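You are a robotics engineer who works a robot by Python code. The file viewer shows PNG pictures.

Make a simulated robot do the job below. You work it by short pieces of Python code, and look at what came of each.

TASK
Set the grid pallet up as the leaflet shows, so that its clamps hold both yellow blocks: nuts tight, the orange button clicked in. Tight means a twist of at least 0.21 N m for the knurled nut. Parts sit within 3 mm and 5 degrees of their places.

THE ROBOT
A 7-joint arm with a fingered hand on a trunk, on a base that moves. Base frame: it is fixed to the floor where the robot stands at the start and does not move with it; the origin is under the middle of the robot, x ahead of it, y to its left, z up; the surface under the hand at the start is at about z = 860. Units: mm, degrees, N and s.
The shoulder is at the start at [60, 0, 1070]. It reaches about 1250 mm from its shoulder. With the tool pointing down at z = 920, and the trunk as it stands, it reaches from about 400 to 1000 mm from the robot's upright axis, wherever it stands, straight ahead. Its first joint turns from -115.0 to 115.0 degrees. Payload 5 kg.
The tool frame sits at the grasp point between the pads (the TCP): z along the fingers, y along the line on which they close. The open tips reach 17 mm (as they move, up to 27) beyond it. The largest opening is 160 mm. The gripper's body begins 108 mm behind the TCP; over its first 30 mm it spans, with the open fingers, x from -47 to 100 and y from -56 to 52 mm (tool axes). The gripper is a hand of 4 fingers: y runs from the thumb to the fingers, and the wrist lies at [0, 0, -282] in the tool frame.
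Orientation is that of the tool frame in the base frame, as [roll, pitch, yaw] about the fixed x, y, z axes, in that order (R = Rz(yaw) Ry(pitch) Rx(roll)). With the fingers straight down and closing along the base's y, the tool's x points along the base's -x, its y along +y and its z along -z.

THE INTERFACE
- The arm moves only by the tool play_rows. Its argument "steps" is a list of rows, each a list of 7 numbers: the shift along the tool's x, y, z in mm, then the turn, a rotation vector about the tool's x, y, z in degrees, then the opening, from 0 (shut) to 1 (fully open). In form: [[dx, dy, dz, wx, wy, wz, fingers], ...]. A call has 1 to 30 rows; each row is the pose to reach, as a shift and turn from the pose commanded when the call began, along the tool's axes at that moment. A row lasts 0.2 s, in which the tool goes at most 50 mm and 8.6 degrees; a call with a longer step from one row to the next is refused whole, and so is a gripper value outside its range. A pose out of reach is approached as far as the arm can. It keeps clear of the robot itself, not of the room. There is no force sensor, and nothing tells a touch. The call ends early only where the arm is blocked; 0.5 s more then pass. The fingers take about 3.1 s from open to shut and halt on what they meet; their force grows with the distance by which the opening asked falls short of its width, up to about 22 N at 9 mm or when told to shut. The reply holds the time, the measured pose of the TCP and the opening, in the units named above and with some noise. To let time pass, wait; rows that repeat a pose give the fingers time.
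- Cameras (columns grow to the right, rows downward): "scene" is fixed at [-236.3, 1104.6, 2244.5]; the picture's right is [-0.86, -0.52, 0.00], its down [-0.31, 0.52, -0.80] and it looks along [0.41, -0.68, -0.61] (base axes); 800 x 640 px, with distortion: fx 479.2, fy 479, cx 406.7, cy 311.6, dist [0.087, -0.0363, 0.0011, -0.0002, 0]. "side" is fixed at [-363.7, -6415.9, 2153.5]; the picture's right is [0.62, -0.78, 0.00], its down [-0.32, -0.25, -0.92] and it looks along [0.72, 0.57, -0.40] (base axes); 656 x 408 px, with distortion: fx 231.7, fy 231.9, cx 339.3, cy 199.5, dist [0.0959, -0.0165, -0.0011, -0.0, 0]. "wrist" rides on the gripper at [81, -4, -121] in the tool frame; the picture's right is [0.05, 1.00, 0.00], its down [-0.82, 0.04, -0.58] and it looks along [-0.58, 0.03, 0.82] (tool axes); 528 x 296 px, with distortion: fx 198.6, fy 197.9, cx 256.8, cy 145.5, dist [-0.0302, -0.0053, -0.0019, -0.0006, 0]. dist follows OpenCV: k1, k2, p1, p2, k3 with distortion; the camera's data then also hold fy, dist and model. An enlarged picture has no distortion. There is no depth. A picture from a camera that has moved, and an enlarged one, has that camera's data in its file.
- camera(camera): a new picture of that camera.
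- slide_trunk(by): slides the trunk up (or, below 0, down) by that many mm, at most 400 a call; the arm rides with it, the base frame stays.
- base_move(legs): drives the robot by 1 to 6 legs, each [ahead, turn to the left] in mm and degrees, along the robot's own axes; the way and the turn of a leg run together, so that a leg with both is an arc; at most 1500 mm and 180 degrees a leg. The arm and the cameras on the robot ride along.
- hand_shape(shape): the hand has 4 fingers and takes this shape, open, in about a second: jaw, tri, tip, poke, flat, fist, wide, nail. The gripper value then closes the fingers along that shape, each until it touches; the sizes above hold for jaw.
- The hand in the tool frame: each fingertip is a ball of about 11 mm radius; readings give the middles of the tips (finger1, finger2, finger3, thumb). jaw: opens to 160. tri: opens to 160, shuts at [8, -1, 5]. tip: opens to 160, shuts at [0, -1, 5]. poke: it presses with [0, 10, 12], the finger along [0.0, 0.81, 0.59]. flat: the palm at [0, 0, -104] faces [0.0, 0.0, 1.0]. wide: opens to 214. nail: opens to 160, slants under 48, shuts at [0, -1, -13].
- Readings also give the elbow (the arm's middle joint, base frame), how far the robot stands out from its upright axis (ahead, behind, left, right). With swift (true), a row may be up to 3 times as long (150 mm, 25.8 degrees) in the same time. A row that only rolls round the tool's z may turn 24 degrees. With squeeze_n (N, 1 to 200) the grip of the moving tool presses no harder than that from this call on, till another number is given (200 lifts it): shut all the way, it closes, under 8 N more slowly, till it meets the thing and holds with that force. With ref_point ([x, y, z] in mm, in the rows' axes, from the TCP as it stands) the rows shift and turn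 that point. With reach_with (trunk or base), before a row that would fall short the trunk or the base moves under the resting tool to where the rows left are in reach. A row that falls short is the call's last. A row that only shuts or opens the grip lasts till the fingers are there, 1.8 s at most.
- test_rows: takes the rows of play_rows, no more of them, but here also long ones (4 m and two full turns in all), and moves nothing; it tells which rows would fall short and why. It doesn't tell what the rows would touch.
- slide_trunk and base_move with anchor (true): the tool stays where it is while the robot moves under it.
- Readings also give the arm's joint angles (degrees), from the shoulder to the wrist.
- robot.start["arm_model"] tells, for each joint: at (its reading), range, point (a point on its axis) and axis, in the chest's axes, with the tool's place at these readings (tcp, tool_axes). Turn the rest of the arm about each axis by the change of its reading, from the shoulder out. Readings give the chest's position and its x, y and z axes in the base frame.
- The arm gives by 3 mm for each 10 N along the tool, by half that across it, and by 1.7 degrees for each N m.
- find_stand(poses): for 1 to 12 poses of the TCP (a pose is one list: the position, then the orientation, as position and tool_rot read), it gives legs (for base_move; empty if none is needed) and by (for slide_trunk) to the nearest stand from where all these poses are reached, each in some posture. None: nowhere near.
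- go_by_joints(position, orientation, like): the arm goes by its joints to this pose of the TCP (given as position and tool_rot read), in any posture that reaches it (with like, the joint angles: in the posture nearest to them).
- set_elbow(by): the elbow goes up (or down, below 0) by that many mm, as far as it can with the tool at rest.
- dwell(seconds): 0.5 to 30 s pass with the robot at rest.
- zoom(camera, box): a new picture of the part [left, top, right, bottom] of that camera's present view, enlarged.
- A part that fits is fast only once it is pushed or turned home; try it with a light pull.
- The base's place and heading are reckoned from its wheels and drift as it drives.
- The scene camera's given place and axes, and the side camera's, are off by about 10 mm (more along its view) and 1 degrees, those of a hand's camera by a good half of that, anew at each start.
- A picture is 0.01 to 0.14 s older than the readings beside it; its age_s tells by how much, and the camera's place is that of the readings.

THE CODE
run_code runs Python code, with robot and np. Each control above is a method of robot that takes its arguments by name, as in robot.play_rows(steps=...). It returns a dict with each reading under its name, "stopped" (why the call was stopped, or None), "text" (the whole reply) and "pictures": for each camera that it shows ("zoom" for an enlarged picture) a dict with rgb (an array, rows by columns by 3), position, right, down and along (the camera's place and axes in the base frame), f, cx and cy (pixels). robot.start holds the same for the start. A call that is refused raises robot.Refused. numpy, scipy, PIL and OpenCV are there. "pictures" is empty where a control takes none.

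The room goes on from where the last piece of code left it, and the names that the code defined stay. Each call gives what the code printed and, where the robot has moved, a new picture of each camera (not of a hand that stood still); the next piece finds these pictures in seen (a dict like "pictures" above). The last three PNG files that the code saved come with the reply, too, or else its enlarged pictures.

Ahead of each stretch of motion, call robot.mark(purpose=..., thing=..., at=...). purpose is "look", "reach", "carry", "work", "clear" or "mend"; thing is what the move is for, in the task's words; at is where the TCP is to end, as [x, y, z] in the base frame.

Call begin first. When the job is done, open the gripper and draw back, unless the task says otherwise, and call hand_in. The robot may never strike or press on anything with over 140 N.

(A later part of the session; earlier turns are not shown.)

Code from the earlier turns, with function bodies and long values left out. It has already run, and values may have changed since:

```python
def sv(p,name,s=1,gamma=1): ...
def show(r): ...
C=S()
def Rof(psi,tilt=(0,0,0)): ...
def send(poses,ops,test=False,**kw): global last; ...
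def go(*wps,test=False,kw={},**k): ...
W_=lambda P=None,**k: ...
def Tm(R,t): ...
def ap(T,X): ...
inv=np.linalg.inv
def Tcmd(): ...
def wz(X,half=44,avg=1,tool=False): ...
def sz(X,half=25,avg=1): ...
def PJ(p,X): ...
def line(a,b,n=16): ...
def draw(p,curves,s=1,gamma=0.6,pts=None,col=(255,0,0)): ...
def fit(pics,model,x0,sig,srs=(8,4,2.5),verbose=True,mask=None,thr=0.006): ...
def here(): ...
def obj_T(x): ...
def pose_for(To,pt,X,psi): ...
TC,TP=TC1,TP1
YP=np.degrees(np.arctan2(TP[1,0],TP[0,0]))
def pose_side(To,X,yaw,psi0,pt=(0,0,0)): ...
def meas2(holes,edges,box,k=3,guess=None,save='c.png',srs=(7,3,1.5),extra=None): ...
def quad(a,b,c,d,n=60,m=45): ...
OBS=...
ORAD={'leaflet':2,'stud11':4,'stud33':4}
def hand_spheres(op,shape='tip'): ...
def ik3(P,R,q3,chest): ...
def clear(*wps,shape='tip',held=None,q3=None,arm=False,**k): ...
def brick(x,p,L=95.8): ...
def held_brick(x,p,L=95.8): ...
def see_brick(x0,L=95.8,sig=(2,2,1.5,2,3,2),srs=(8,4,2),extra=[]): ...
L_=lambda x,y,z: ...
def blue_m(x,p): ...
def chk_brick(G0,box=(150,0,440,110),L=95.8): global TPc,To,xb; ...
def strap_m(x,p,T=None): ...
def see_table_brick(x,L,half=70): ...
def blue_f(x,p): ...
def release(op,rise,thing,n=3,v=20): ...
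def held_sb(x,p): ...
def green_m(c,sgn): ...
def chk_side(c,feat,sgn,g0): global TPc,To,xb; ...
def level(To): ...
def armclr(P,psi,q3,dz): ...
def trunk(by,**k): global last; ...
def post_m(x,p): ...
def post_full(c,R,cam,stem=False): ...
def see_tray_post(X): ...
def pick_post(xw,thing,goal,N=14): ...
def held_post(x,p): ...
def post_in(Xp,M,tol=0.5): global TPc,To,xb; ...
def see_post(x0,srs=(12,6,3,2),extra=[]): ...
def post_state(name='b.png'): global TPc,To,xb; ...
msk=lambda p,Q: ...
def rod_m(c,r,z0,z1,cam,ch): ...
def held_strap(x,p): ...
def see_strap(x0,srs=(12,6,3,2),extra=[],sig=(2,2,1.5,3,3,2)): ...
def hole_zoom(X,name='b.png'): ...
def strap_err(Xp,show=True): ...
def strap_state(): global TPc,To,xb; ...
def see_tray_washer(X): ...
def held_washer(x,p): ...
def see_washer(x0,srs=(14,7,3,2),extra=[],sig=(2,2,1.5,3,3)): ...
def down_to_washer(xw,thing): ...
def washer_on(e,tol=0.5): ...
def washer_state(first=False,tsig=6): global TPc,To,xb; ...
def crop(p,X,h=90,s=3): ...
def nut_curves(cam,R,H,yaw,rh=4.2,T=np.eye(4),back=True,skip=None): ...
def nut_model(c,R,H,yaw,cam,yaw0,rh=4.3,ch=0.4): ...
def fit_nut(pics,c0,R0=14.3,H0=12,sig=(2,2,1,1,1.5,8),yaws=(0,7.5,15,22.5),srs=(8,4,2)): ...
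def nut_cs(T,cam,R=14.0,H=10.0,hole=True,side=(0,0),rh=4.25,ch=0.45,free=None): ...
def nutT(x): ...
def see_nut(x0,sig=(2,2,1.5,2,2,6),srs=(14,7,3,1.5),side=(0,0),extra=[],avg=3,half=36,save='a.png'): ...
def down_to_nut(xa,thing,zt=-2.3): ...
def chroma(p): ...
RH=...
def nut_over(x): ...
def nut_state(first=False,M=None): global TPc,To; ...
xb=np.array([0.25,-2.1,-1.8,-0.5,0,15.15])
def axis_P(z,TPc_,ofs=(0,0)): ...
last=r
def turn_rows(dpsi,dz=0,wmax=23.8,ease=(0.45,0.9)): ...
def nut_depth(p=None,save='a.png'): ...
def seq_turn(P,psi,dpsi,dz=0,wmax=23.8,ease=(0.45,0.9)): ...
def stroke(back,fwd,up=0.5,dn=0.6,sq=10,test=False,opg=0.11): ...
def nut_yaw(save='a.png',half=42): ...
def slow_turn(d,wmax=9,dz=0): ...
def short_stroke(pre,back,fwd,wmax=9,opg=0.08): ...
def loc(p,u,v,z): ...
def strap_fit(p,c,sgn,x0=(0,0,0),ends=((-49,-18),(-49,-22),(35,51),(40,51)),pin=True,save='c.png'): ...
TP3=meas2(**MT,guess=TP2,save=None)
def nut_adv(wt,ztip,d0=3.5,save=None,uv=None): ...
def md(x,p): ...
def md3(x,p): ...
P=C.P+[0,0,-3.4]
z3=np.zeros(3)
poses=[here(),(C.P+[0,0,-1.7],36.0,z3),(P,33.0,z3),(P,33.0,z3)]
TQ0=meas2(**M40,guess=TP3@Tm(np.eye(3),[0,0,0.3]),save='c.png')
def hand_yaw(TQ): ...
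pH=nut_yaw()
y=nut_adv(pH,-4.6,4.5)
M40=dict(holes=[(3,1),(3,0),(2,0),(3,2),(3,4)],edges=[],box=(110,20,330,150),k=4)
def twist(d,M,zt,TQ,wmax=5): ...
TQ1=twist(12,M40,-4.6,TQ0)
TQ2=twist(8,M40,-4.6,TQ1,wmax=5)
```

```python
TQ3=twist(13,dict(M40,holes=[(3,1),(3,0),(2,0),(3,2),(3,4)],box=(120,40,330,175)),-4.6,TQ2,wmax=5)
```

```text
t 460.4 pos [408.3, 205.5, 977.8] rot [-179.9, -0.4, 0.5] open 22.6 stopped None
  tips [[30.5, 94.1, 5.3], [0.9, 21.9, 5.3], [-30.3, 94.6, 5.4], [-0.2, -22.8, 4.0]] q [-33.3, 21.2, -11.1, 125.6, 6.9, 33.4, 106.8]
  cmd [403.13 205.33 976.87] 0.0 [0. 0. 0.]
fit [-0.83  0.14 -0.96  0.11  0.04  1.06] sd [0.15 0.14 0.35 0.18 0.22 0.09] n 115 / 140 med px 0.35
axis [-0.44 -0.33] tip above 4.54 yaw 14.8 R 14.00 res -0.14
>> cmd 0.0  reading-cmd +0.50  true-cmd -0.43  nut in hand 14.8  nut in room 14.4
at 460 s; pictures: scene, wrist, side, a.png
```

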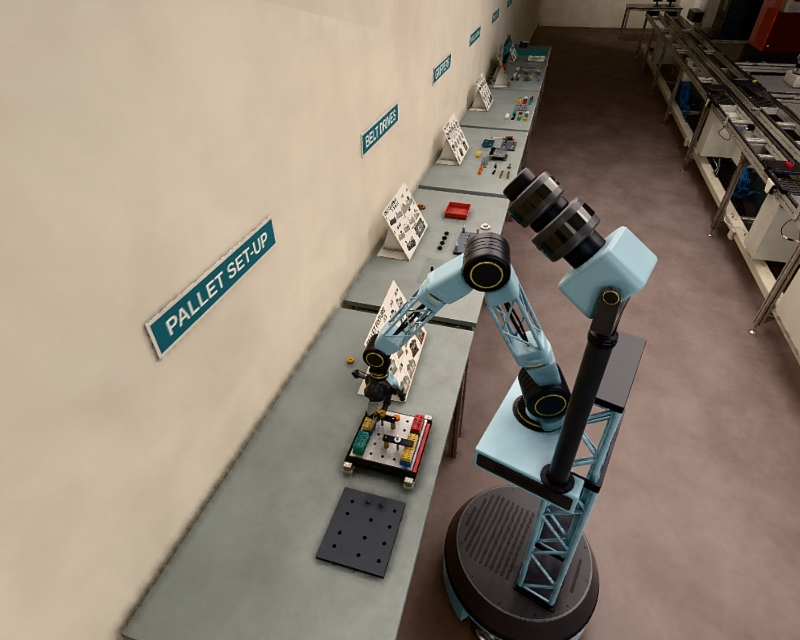

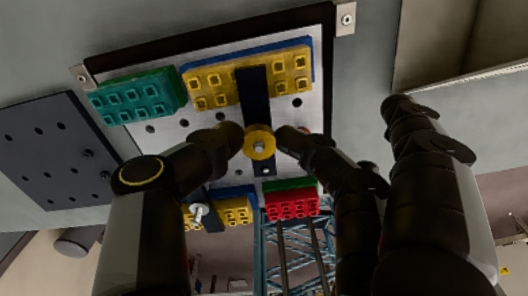

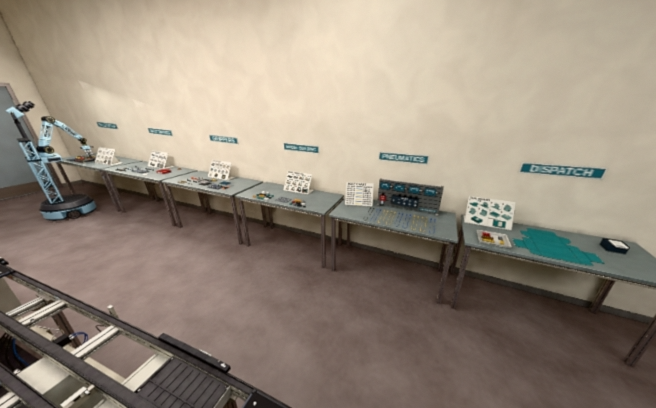

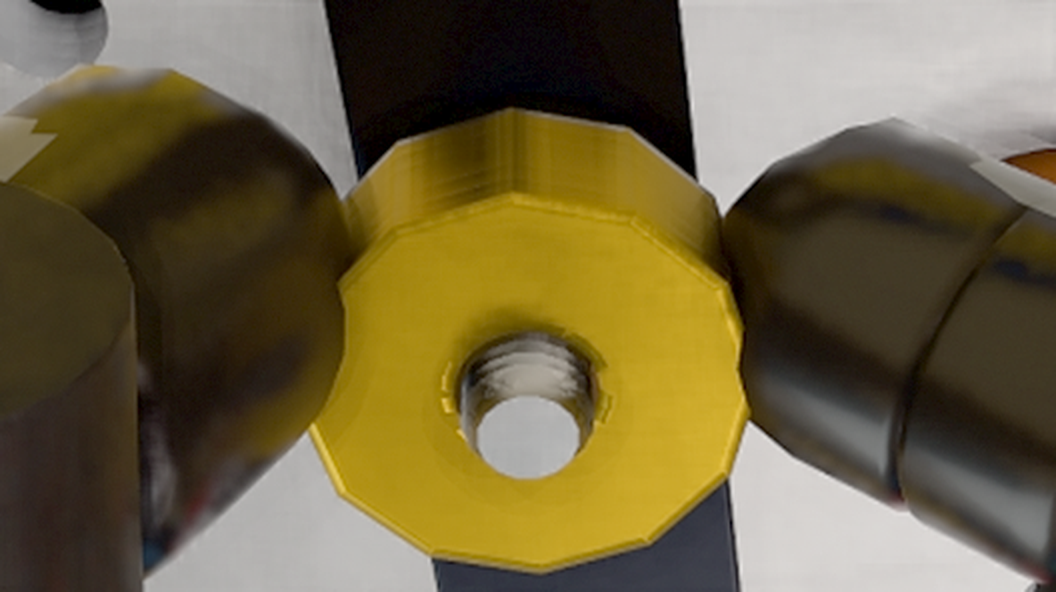

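```python
p=nut_yaw.pic
y=nut_adv(p,-4.6,4.5,save='a.png',uv=(264,217))
TQ3=meas2(holes=[(3,1),(3,0),(3,2),(3,4)],edges=[([105,-100,0],[105,-88,0]),([60,-105,0],[10,-105,0])],box=(120,10,340,175),k=4,guess=Tm(np.eye(3),[-3.5,0,0])@TQ2,save='c.png')
print(ap(inv(TQ3),C.P),hand_yaw(TQ3),(hand_yaw(TQ3)+y[1])%30)
```

```text
axis [-3.49  0.14] tip above 4.57 yaw 7.2 R 14.01 res -0.66
fit [ 0.32  0.34 -0.44 -0.25  0.05 -0.57] sd [0.05 0.04 0.17 0.09 0.23 0.04] n 140 / 140 med px 0.03
[ 43.78 -40.93  65.07] 1.2003270954762524 8.446011456706302
at 460 s; pictures: a.png, c.png
```

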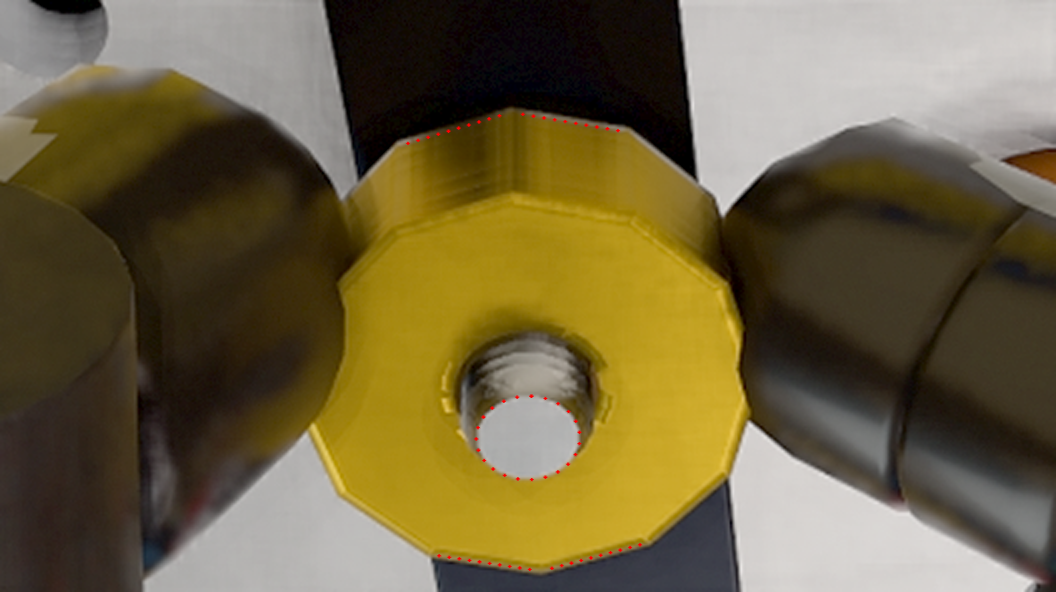

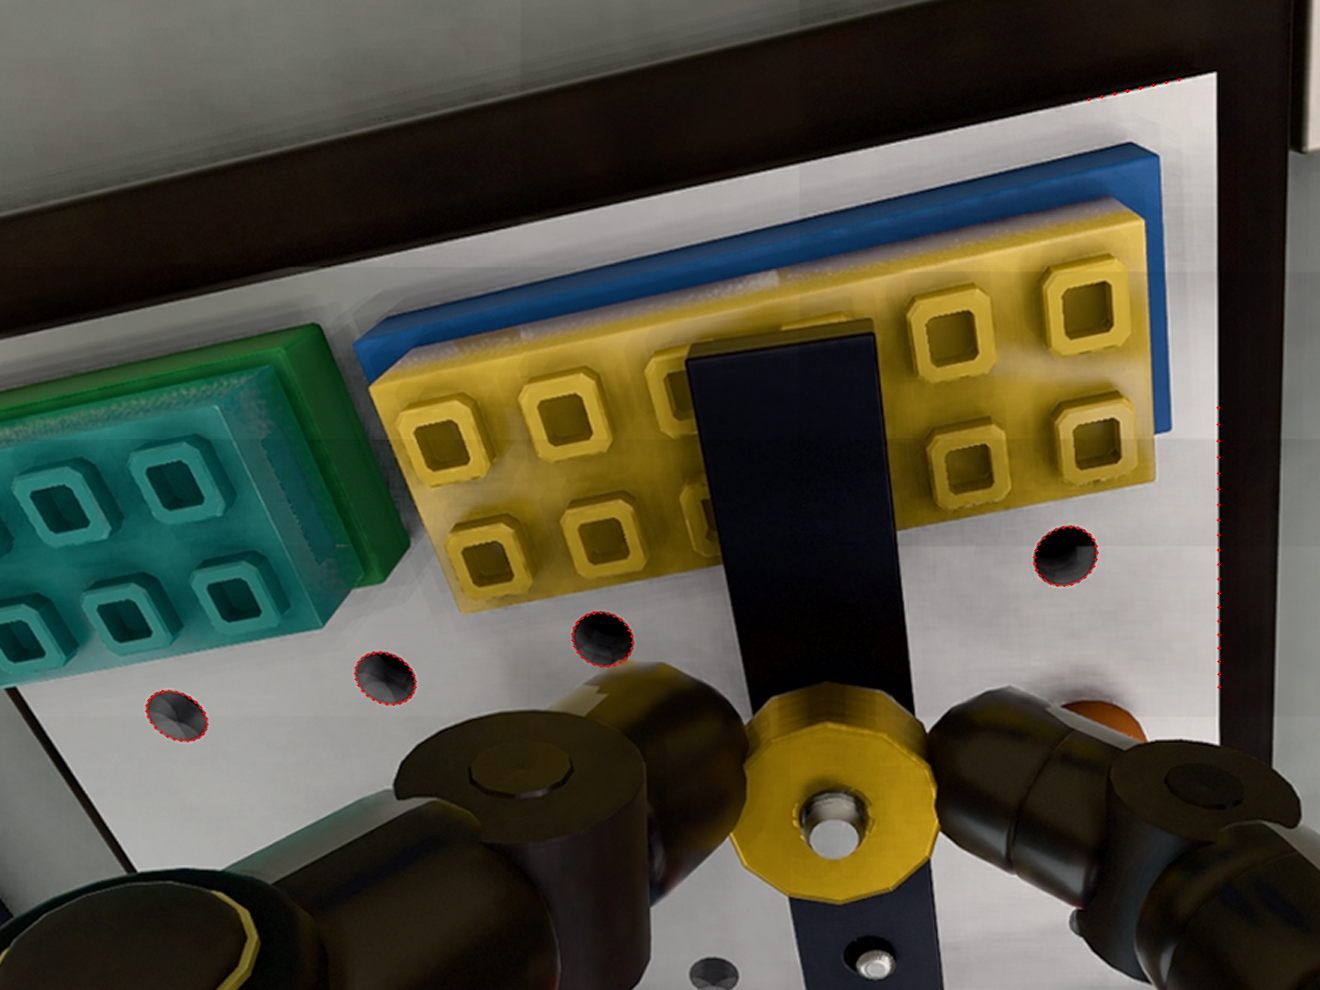

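```python
n2c=np.array([723.8,-37.1,873.0]);print(ap(inv(TP),n2c))
chest=np.array(last['chest position'])
for ps in (78,108,138,168,198,228,258,288,318,348):
    R=Rof(ps);out=[]
    for z,op in ((870.7,0.1),(895,0.2),(960,0.2)):
        H=hand_spheres(op,'nail');X=np.r_[n2c[:2],z]+H[:,:3]@R.T
        d=OBS['leaflet'].query(X)[0]-H[:,3]-ORAD['leaflet'];out.append((round(d.min()),H[d.argmin(),:3].round().tolist()))
    for q3 in (0,30):
        q,pts=ik3(np.r_[n2c[:2],870.7],R,q3,chest);X=np.r_[line(pts[5],pts[3],15),line(pts[3],pts[1],10)];out.append(round(OBS['leaflet'].query(X)[0].min()-55))
    print(ps,out,q.round())
LL=ap(inv(TP),OBS['leaflet'].data);
for z in (-50,0,50,100,150,200): 
    s=LL[(abs(LL[:,2]-z)<8)&(abs(LL[:,1]+360)<40)];print(z,s[:,0].min().round(),s[:,0].max().round())
```

```text
[ 282.97 -359.27  -40.21]
78 [(39, [0.0, -41.0, -25.0]), (47, [0.0, -65.0, -63.0]), (63, [0.0, 0.0, -150.0]), 46, 38] [ 21.  57.  30.  81. -33.  51.  31.]
108 [(34, [0.0, -60.0, -63.0]), (39, [0.0, -65.0, -63.0]), (63, [0.0, 0.0, -150.0]), 46, 38] [ 21.  57.  30.  81. -33.  51.   1.]
138 [(38, [0.0, -41.0, -25.0]), (47, [0.0, -65.0, -63.0]), (59, [85.0, -5.0, -125.0]), 46, 38] [ 21.  57.  30.  81. -33.  51. -29.]
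168 [(40, [85.0, -5.0, -125.0]), (50, [85.0, -5.0, -125.0]), (34, [85.0, -5.0, -125.0]), 46, 38] [ 21.  57.  30.  81. -33.  51. -59.]
198 [(32, [85.0, -5.0, -125.0]), (42, [85.0, -5.0, -125.0]), (26, [85.0, -5.0, -125.0]), 46, 38] [ 21.  57.  30.  81. -33.  51. -89.]
228 [(-5, [30.0, 95.0, 4.0]), (9, [30.0, 125.0, -15.0]), (33, [30.0, 125.0, -15.0]), 46, 38] [  21.   57.   30.   81.  -33.   51. -119.]
258 [(-14, [30.0, 109.0, -34.0]), (-9, [30.0, 95.0, 4.0]), (0, [30.0, 125.0, -15.0]), 46, 38] [  21.   57.   30.   81.  -33.   51. -149.]
288 [(-13, [30.0, 109.0, -34.0]), (-7, [-30.0, 95.0, 4.0]), (-1, [-30.0, 125.0, -15.0]), 46, 38] [ 21.  57.  30.  81. -32.  51. 181.]
318 [(-14, [-30.0, 109.0, -34.0]), (-9, [-30.0, 95.0, 4.0]), (0, [-30.0, 125.0, -15.0]), 46, 38] [ 21.  57.  30.  81. -32.  51. 151.]
348 [(-4, [-30.0, 95.0, 4.0]), (7, [-30.0, 125.0, -15.0]), (32, [-30.0, 125.0, -15.0]), 46, 38] [ 21.  57.  30.  81. -32.  51. 121.]
-50 8.0 203.0
0 35.0 175.0
50 63.0 153.0
100 94.0 131.0
150 121.0 131.0
200 149.0 159.0
at 460 s; pictures: none, as the robot has not moved
```

```python
up=C.P+[0,0,42]
robot.mark(purpose='clear',thing='first knurled nut',at=up.tolist())
P0=C.P.copy()
r=send([here()]+[(P0+[0,0,z],C.psi,C.tilt) for z in (5,17,31,40,42)],[0.27,0.3,0.35,0.4,0.45,0.5])
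TQ4=meas2(holes=[(3,1),(3,0),(3,2),(3,4),(2,4)][:4],edges=[([105,-100,0],[105,-88,0]),([60,-105,0],[10,-105,0])],box=(130,0,340,150),k=4,guess=TQ2,save='c.png')
pI=wz(ap(TQ4,[40,-40,62]),30,3);pI=dict(pI,T=TC);t0=ap(inv(Tcmd())@TQ4,[39.9,-40.1,69.2])
y=nut_adv(pI,t0[2],4.5,save='a.png',uv=PJ(pI,np.array([t0]))[0]);print('nut in room',(hand_yaw(TQ4)+y[1])%30)
psn=168.07
hov=np.r_[n2c[:2],895.5]-Rof(psn)@[0,-1.3,0]
wps=[W_(L_(170,-45,108),psi=75,op=0.2,rad=70),W_(L_(315,-150,75),psi=140,rad=80),W_(L_(305,-330,35),psi=psn,rad=40),W_(hov+[0,0,20],rad=18),W_(hov,v=14)]
op=C.op;C.op=1.0;clear(*wps,shape='nail',arm=True,q3=25);C.op=op
```

```text
t 463.8 pos [404.7, 205.4, 1020.5] rot [179.9, -0.3, 0.1] open 79.2 stopped None
  tips [[30.0, 123.9, -15.2], [0.3, 50.4, 5.8], [-30.1, 123.6, -13.1], [0.6, -52.1, 4.5]] q [-34.4, 17.2, -12.1, 124.5, 5.5, 38.7, 108.5]
  cmd [ 403.13  205.33 1018.87] 0.0 [0. 0. 0.]
fit [-0.78 -0.52  0.22 -0.15  0.01  0.51] sd [0.05 0.05 0.19 0.11 0.24 0.04] n 140 / 140 med px 0.01
axis [-0.77  0.49] tip above 4.33 yaw 8.8 R 14.16 res -0.63
nut in room 8.97023164949517
27 rows {'leaflet': (15, 5, [-30.0, 125.0, -15.0]), 'stud11': (89, 1, [0.0, -83.0, 4.0]), 'stud33': (57, 6, [0.0, -57.0, 4.0]), 'postA': (63, 1, [0.0, -83.0, 4.0]), 'postB': (81, 1, [0.0, 81.0, 6.0]), 'wall': (46, 18), 'arm': (57, 26, [18.0, 53.0, 25.0, 81.0, -26.0, 51.0, -64.0])} fingers at end 32
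at 464 s; pictures: scene, wrist, side, c.png, a.png
```

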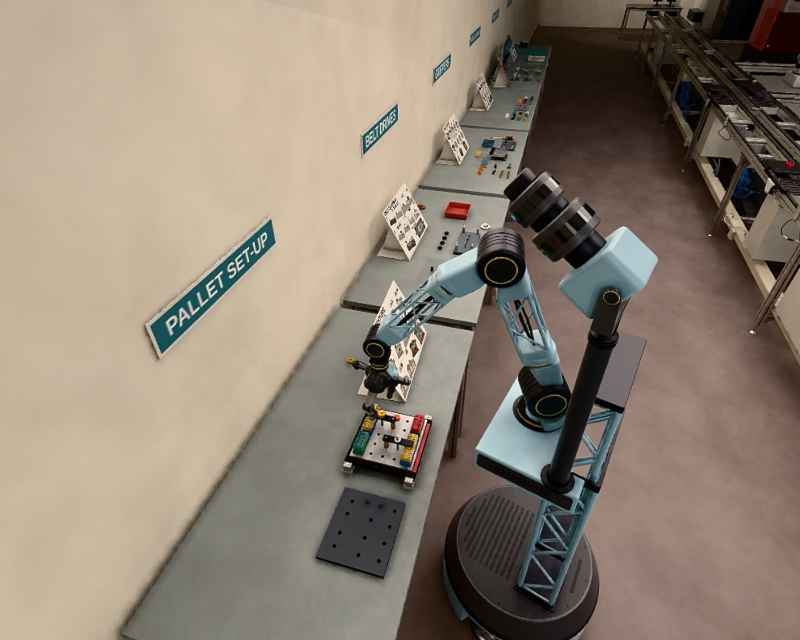

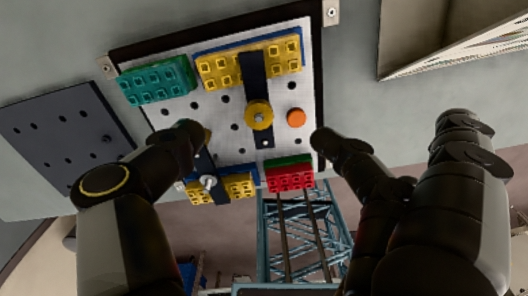

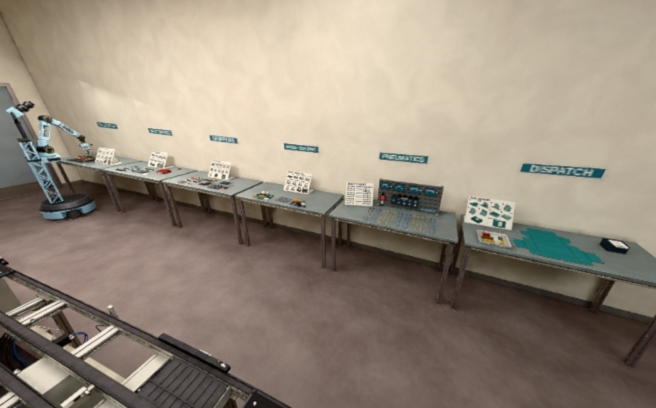

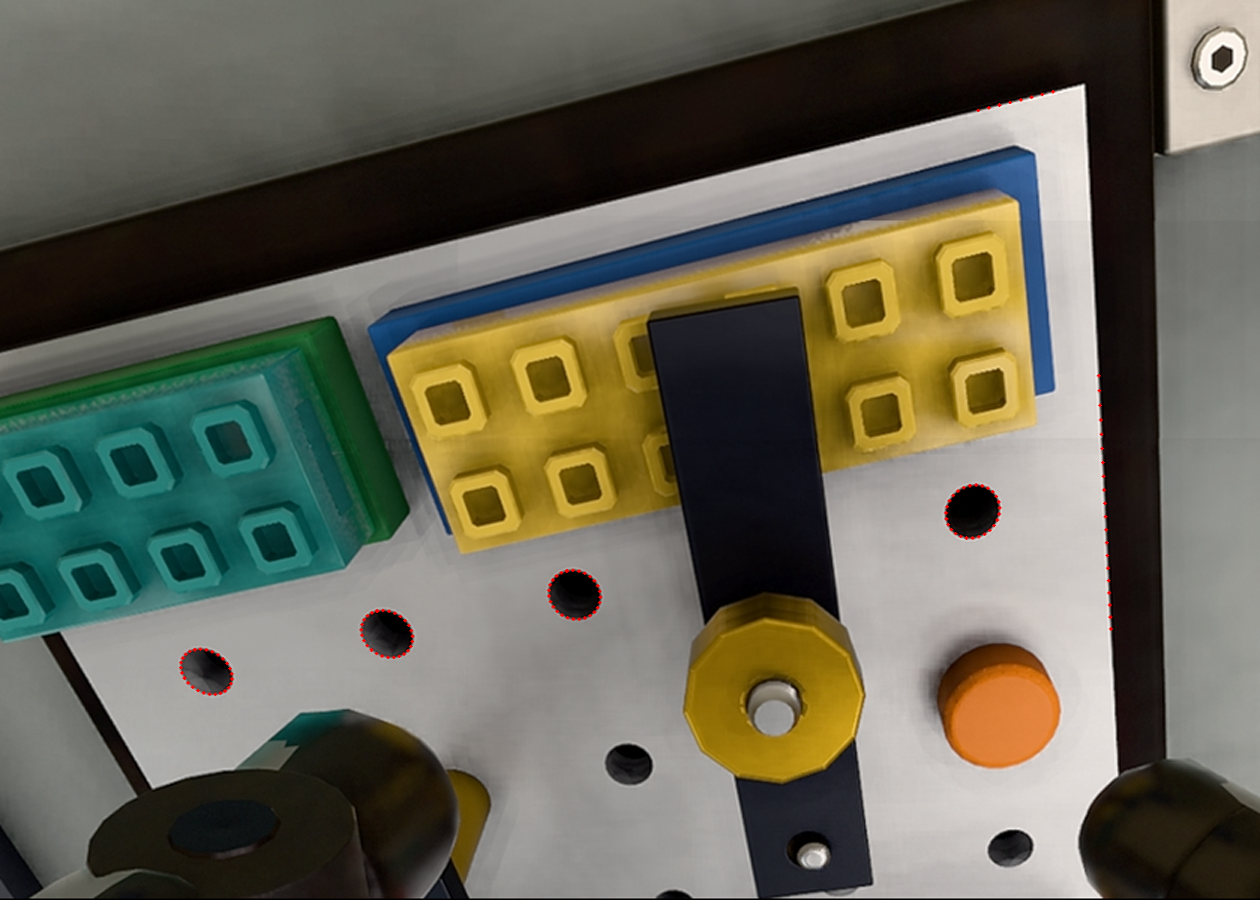

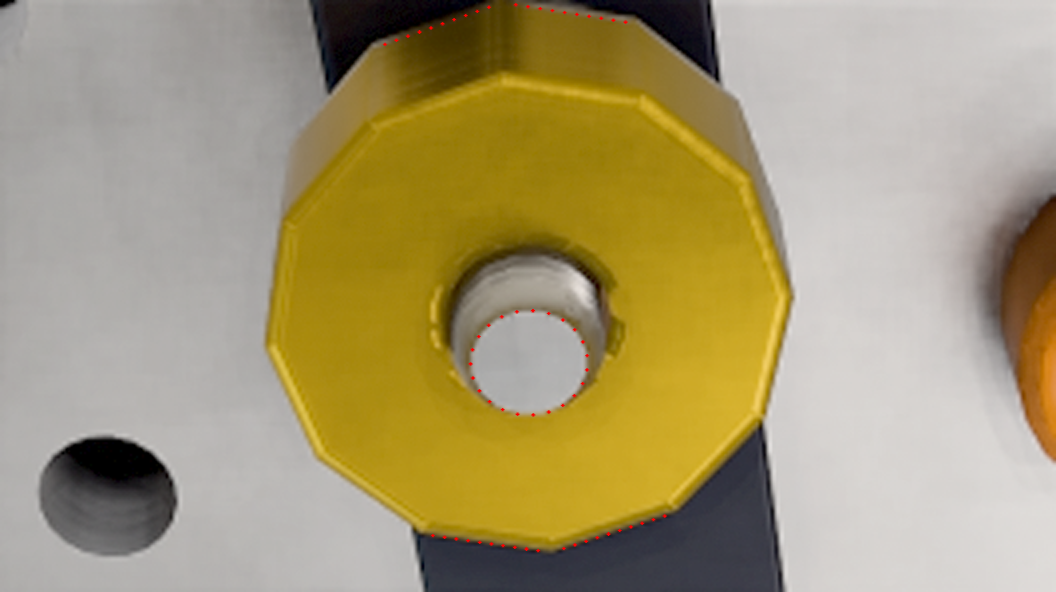

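```python
wps=[W_(L_(160,-10,108),psi=75,op=0.2,rad=70),W_(L_(315,-150,75),psi=142,rad=80),W_(L_(305,-330,35),psi=psn,rad=40),W_(hov+[0,0,20],rad=18),W_(hov,v=14)]
robot.mark(purpose='reach',thing='second knurled nut',at=np.r_[hov[:2],870.7].tolist())
r=robot.hand_shape(shape='nail');last=r;C.op=1.0;show(r)
clear(*wps,shape='nail',arm=True,q3=25)
r=go(*wps)
pw=wz(n2c-[0,0,5],36,3);sv(pw,'a.png',2,0.7)
print(ap(inv(Tcmd()),n2c))
```

```text
t 464.7 pos [404.9, 205.6, 1020.7] rot [179.9, -0.3, 0.1] open 159.4 stopped None
  tips [[30.0, 123.9, -15.2], [-0.3, 89.6, 6.5], [-30.1, 123.6, -13.1], [-0.1, -88.7, 6.6]] q [-34.4, 17.2, -12.1, 124.5, 5.5, 38.7, 108.5]
27 rows {'leaflet': (28, 3, [30.0, 125.0, -15.0]), 'stud11': (89, 1, [0.0, -83.0, 4.0]), 'stud33': (60, 3, [0.0, 71.0, 6.0]), 'postA': (63, 2, [0.0, -78.0, 4.0]), 'postB': (79, 1, [0.0, 81.0, 6.0]), 'wall': (48, 18), 'arm': (57, 26, [18.0, 53.0, 25.0, 81.0, -26.0, 51.0, -64.0])} fingers at end 32
t 470.6 pos [725.6, -35.0, 898.4] rot [179.8, -0.2, 168.0] open 31.7 stopped None
  tips [[30.3, 124.9, -13.9], [0.2, 26.7, -12.4], [-30.4, 118.8, -10.2], [-0.4, -28.5, -13.9]] q [17.5, 53.2, 24.1, 80.7, -24.6, 51.5, -64.5]
  cmd [724.07 -35.83 895.5 ] 168.07 [0. 0. 0.]
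[ 0.  -1.3 22.5]
at 471 s; pictures: scene, wrist, side, a.png
```

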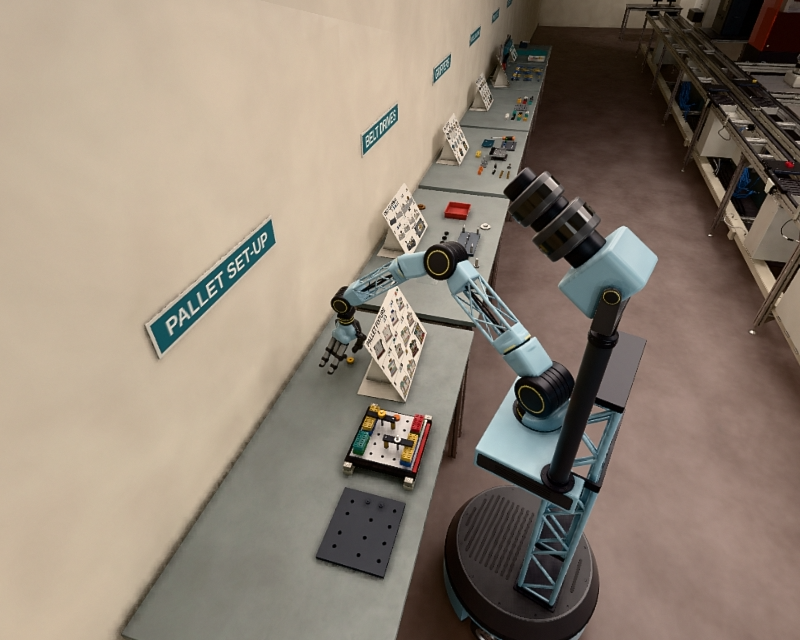

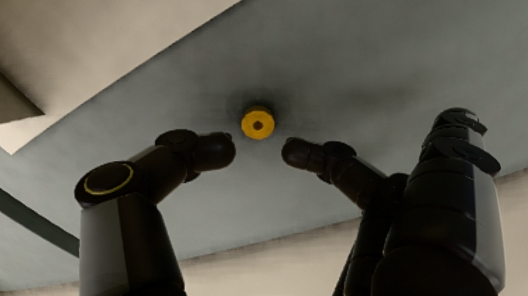

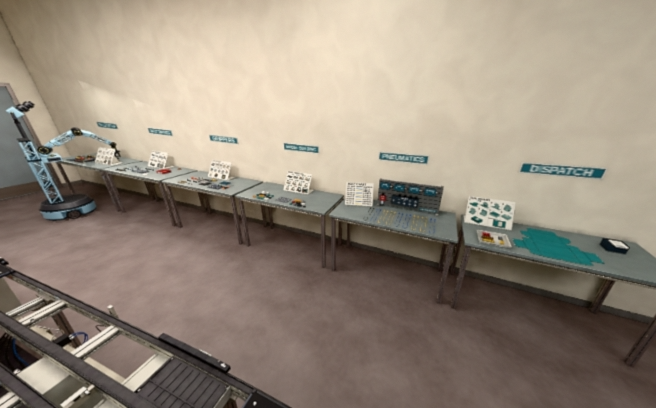

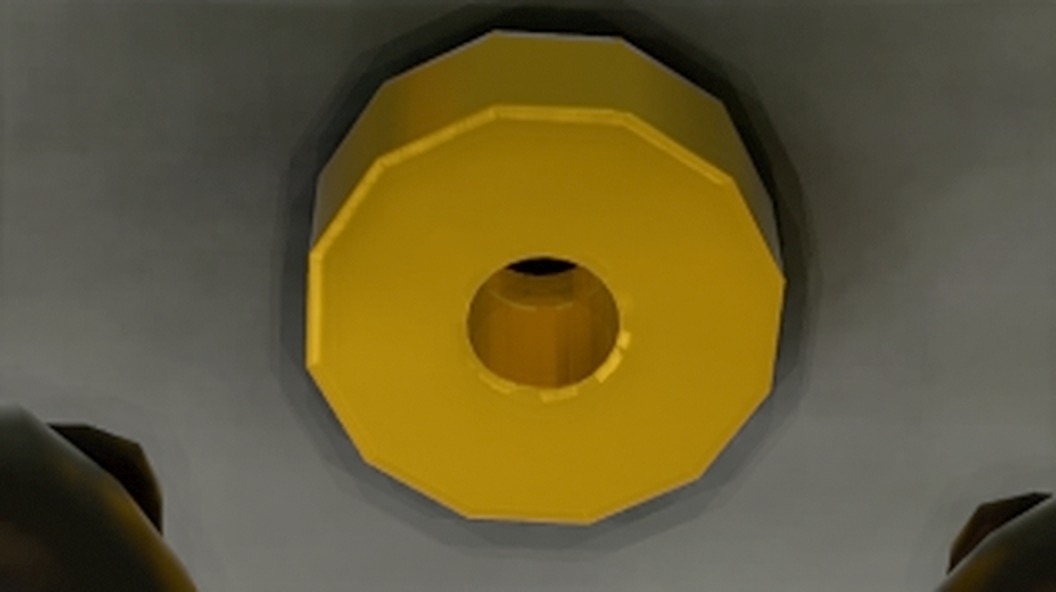

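```python
xa=see_nut([0.8,-0.4,22.3,0,0,14.5],sig=(3,3,3,.3,.3,6),save='b.png')
print(ap(Tcmd(),xa[:3]))
if abs(xa[2]-22.3)<1.5 and np.hypot(xa[0]-0.8,xa[1]+0.4)<1.5:
    xa2=down_to_nut(xa,'second knurled nut')
```

```text
fit [ 0.89 -0.56 23.03  0.05 -0.27 14.77] sd [0.08 0.03 0.16 0.24 0.23 0.48] n 100 / 100 med px 0.25
[723.08 -36.19 872.47]
t 471.8 pos [724.6, -34.1, 872.2] rot [179.8, -0.2, 168.0] open 31.7 stopped None
  tips [[30.3, 124.9, -13.9], [0.2, 26.7, -12.4], [-30.4, 118.8, -10.2], [-0.4, -28.5, -13.9]] q [17.1, 54.9, 23.4, 80.9, -25.2, 49.5, -64.1]
  cmd [723.35 -34.92 870.17] 168.07 [0. 0. 0.]
fit [-0.02 -1.   -2.4   0.   -0.4  14.64] sd [0.08 0.03 0.13 0.23 0.2  0.49] n 86 / 86 med px 0.2
at 472 s; pictures: scene, wrist, side, b.png, a.png
```

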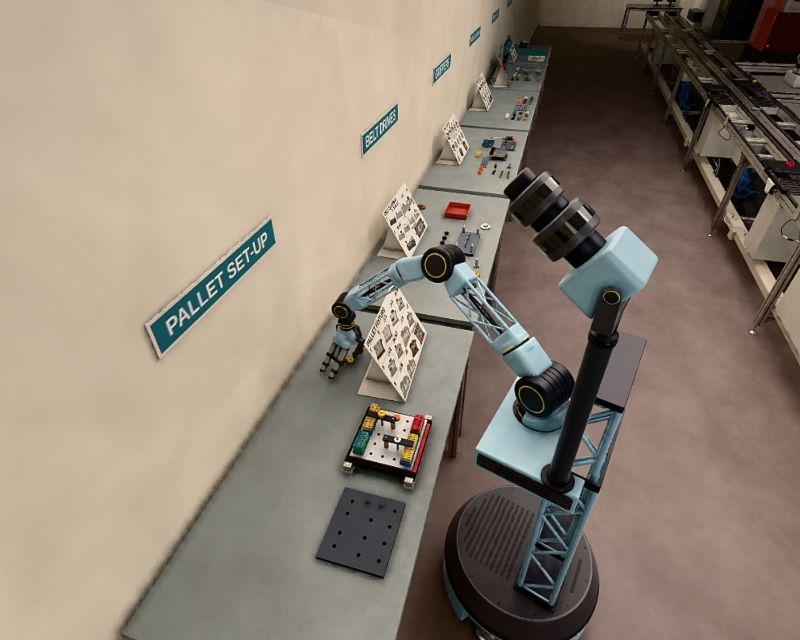

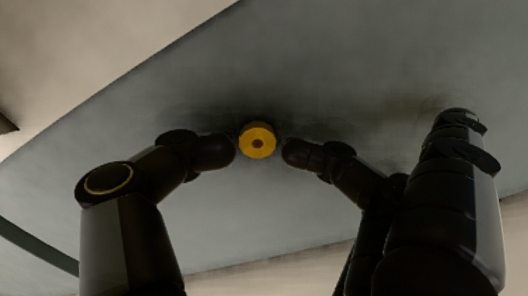

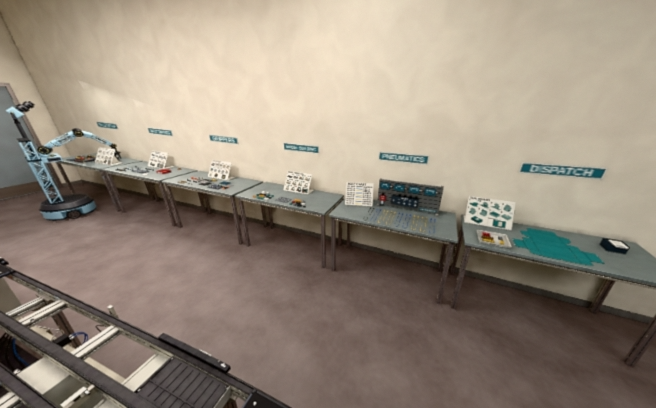

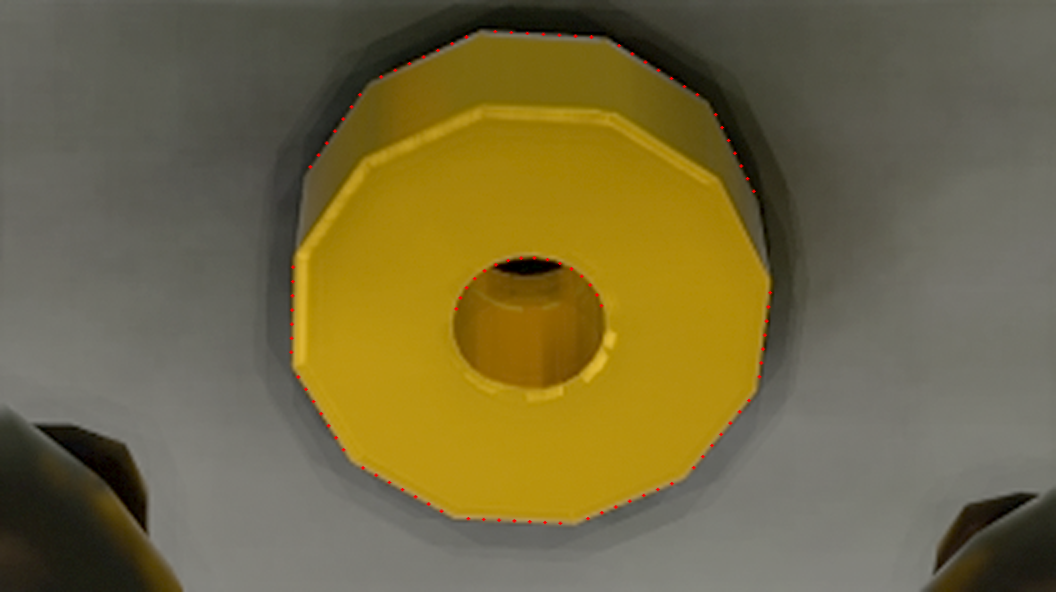

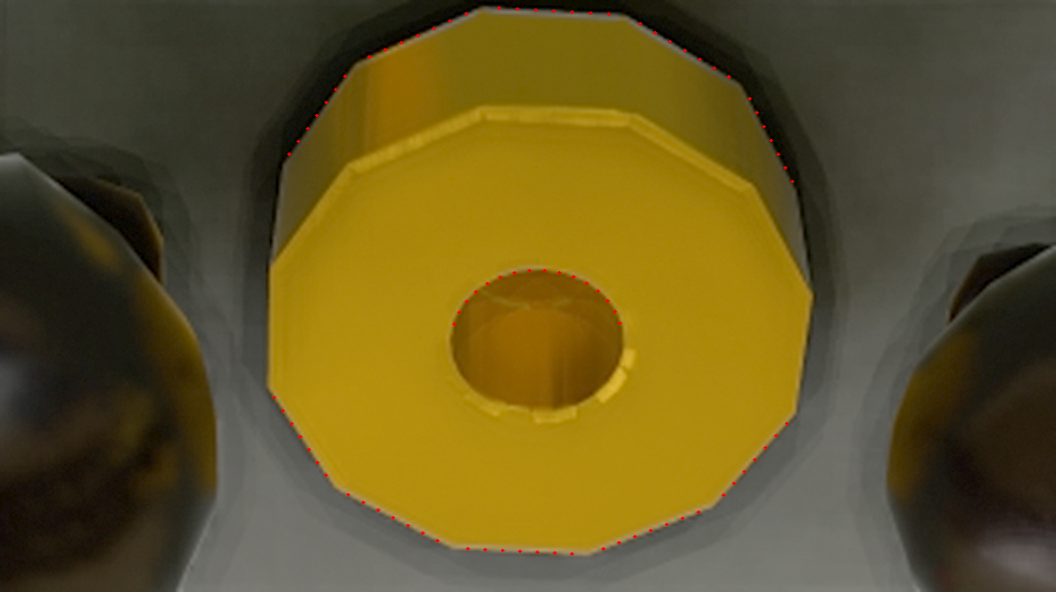

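```python
r=send([here()],[0],squeeze_n=12)
XS=np.array([-40.15,40.1,69.8])
if 14<r['opening']<24:
    robot.mark(purpose='carry',thing='second knurled nut',at=(L_(-40,40,69)).tolist())
    P0=C.P.copy();r=send([(P0+[0,0,z],C.psi,C.tilt) for z in (3,8,16,24,28)],[0]*5)
    wa=wz([0.5,-2.1,2],36,3,tool=True);pc=chroma(dict(wa,T=TC))
    md=lambda x,p:nut_cs(nutT(x),TC[:3,3],side=(50,130),free=nutT(xb),hole=False,R=RH[0],H=RH[1])
    x=fit([pc],md,[0.25,-2.1,-1.8,-0.5,0,15.15],[2,2,0.2,3,3,3],srs=(8,4,2,1.5))
    xb=x;sv(draw(wa,nut_over(xb),2,0.6),'a.png')
    To=obj_T(np.r_[xb[:3],0,0])
    tg=pose_for(To,(0,0,0),L_(XS[0],XS[1],XS[2]+14+3.0)-[0.9,0.4,2.4],195.5);print(tg)
    wps=[W_(L_(312,-320,45),rad=50),W_(L_(310,-140,90),psi=175,rad=90),W_(L_(110,0,112),psi=190,rad=80),W_(tg['P']+[0,0,24],psi=195.5,rad=18),W_(tg['P'],v=10)]
    clear(*wps,shape='nail',held=(16,),arm=True)
```

```text
t 473.5 pos [724.3, -34.5, 873.1] rot [179.9, -0.1, 168.0] open 0.1 stopped None
  tips [[30.3, 124.9, -13.9], [0.2, 8.2, -10.8], [-30.4, 118.8, -10.2], [-0.4, -12.8, -13.4]] q [17.1, 54.8, 23.4, 81.0, -25.1, 49.5, -64.1]
  cmd [723.35 -34.92 870.17] 168.07 [0. 0. 0.]
at 474 s; pictures: scene, wrist, side
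```

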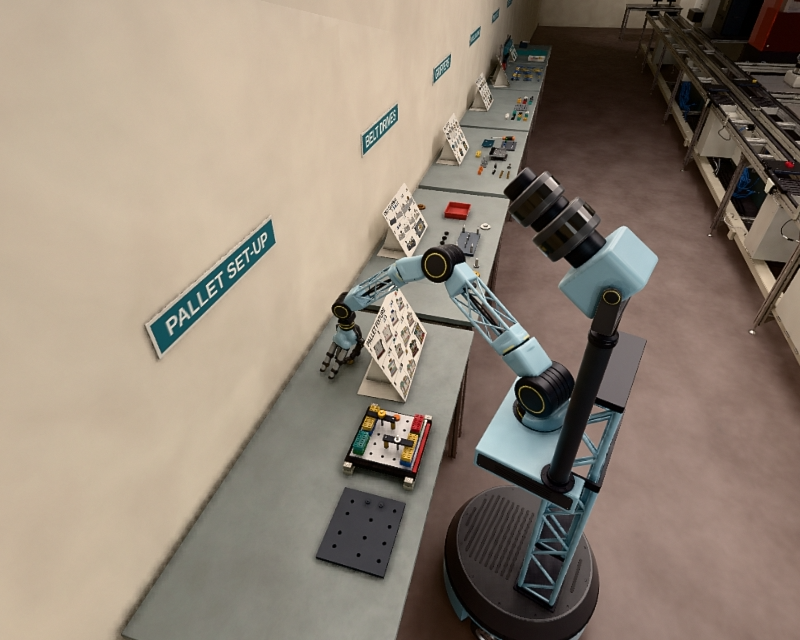

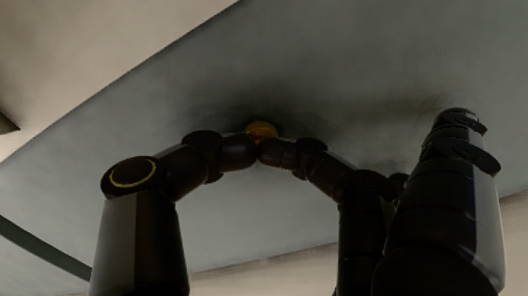

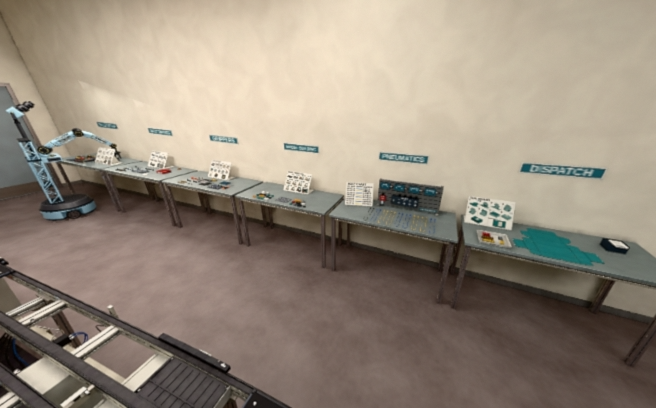

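```python
sv(wz([0,0,4],44,3,tool=True),'a.png',2,0.5)
sv(sz(n2c,12,3),'b.png',1.2,0.7)
```

```text
at 474 s; pictures: a.png, b.png
```

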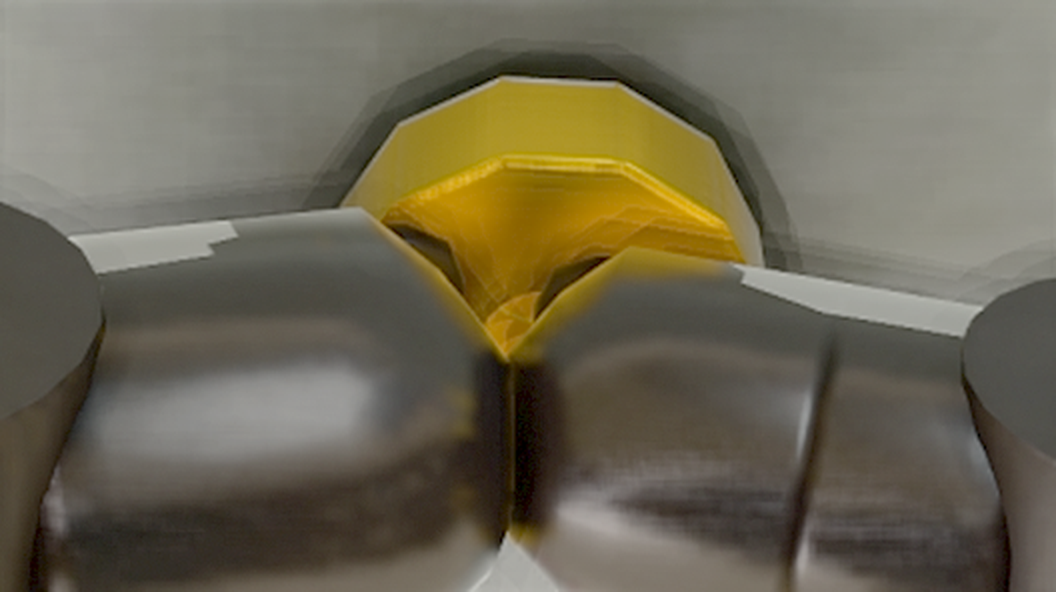

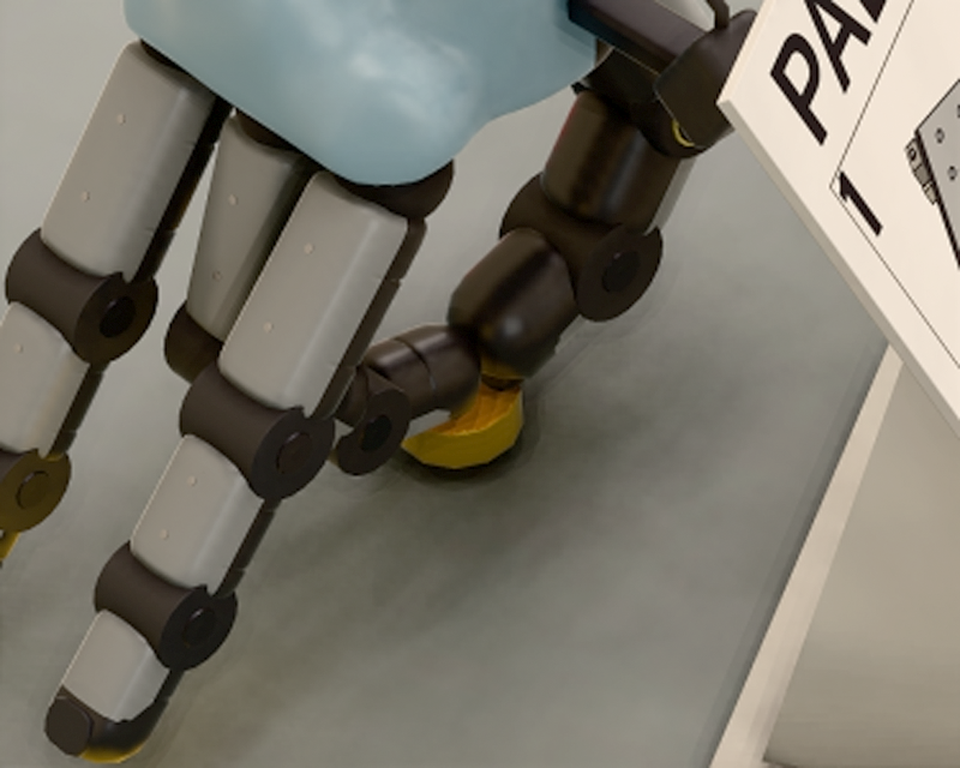

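```python
robot.mark(purpose='mend',thing='second knurled nut',at=(C.P+C.R@[0,3,7]).tolist())
P0=C.P.copy()
r=send([(P0+[0,0,3.5],C.psi,C.tilt),(P0+[0,0,5],C.psi,C.tilt),(P0+[0,0,5],C.psi,C.tilt)],[0,0.235,0.235])
xa=see_nut([0.3,2.0,3.3,0,0,14.5],sig=(3,3,3,.3,.3,6),side=(75,105))
print(ap(Tcmd(),xa[:3]))
```

```text
t 474.6 pos [724.1, -35.0, 877.4] rot [179.8, -0.1, 168.0] open 31.2 stopped None
  tips [[30.3, 122.9, -14.0], [0.5, 28.8, -11.8], [-29.7, 123.9, -14.5], [-0.3, -31.1, -12.0]] q [17.2, 54.5, 23.5, 81.1, -25.0, 49.7, -64.1]
  cmd [723.35 -34.92 875.17] 168.07 [0. 0. 0.]
fit [-0.56  1.88  1.27  0.02 -0.32 15.08] sd [0.09 0.03 0.14 0.24 0.21 0.51] n 86 / 86 med px 0.24
[724.29 -33.2  873.9 ]
at 475 s; pictures: scene, wrist, side, a.png
```

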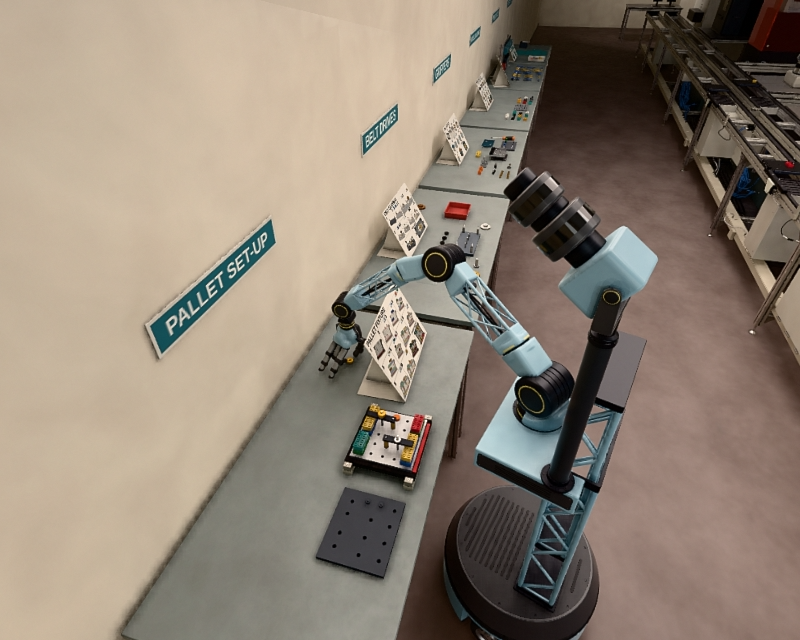

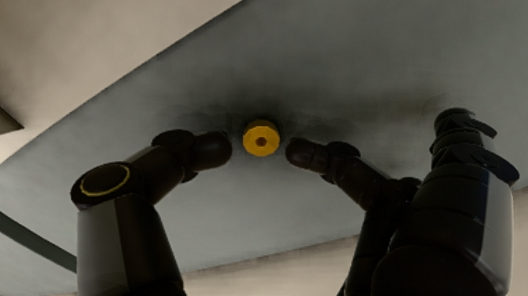

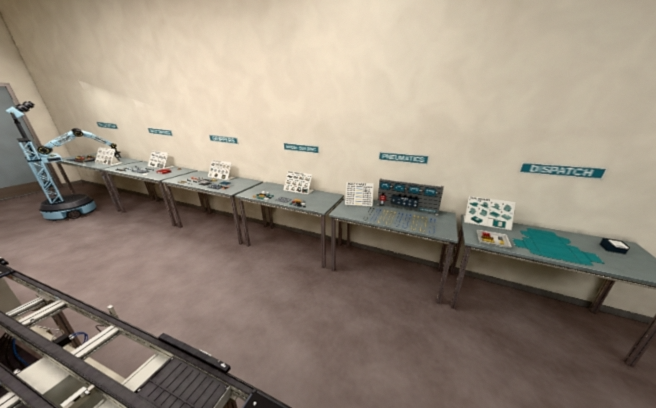

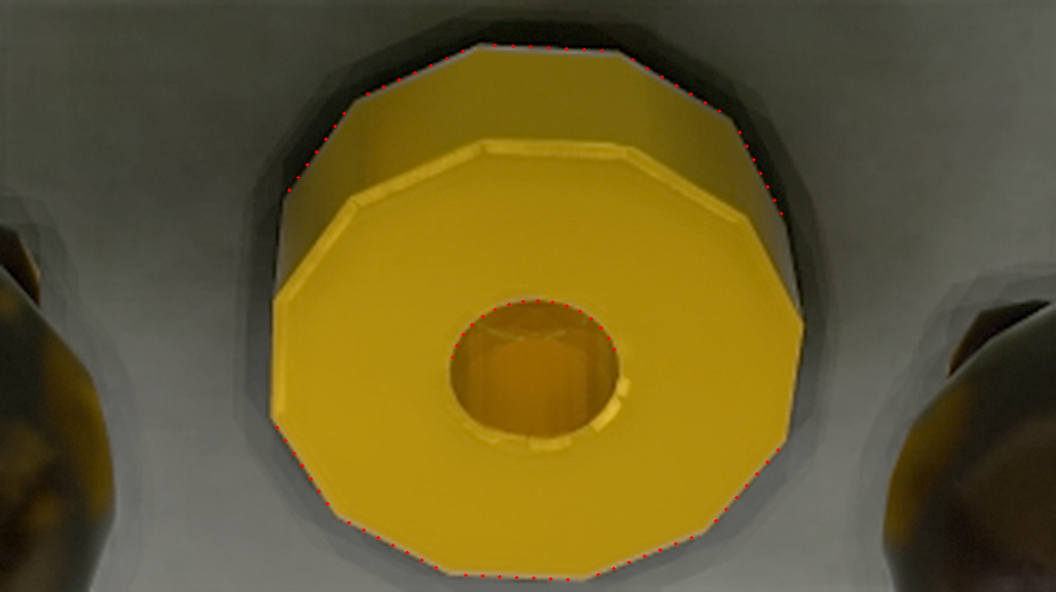

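```python
P=C.P+C.R@[xa[0]-0.1,xa[1]+0.8,0];P[2]=862.3
go(W_(np.r_[P[:2],870],v=5,rad=3),W_(P,v=5))
xa2=see_nut([0,-0.8,-10.2,0,0,15],sig=(2,2,1.5,.3,.3,3),side=(75,105),save='b.png',half=40)
if abs(xa2[2]+10.2)<1.5 and np.hypot(xa2[0],xa2[1]+0.8)<1.6:
    r=send([here()],[0],squeeze_n=9)
    xa3=see_nut(xa2,sig=(2,2,1.5,3,3,3),side=(50,130),half=40)
```

```text
t 475.9 pos [726.4, -32.5, 864.7] rot [179.8, -0.2, 168.0] open 37.2 stopped None
  tips [[30.3, 124.7, -15.5], [0.5, 28.8, -11.8], [-29.8, 125.3, -15.9], [-0.5, -30.8, -14.4]] q [16.7, 55.5, 23.1, 80.7, -25.3, 49.1, -63.9]
  cmd [724.55 -32.44 862.3 ] 168.07 [0. 0. 0.]
fit [  0.72  -0.74 -10.98  -0.    -0.38  14.98] sd [0.09 0.03 0.14 0.23 0.21 0.55] n 86 / 86 med px 0.25
t 477.4 pos [726.5, -32.6, 864.6] rot [179.9, -0.1, 168.0] open 21.6 stopped None
  tips [[30.9, 113.4, -5.3], [-0.1, 19.4, -12.5], [-30.1, 113.2, -6.0], [0.3, -25.3, -13.4]] q [16.7, 55.5, 23.1, 80.7, -25.3, 49.0, -63.9]
  cmd [724.55 -32.44 862.3 ] 168.07 [0. 0. 0.]
fit [  0.74  -2.52 -11.17  -3.76  -0.25  14.88] sd [0.12 0.04 0.19 0.41 0.31 0.66] n 58 / 58 med px 0.03
at 477 s; pictures: scene, wrist, side, b.png, a.png
```

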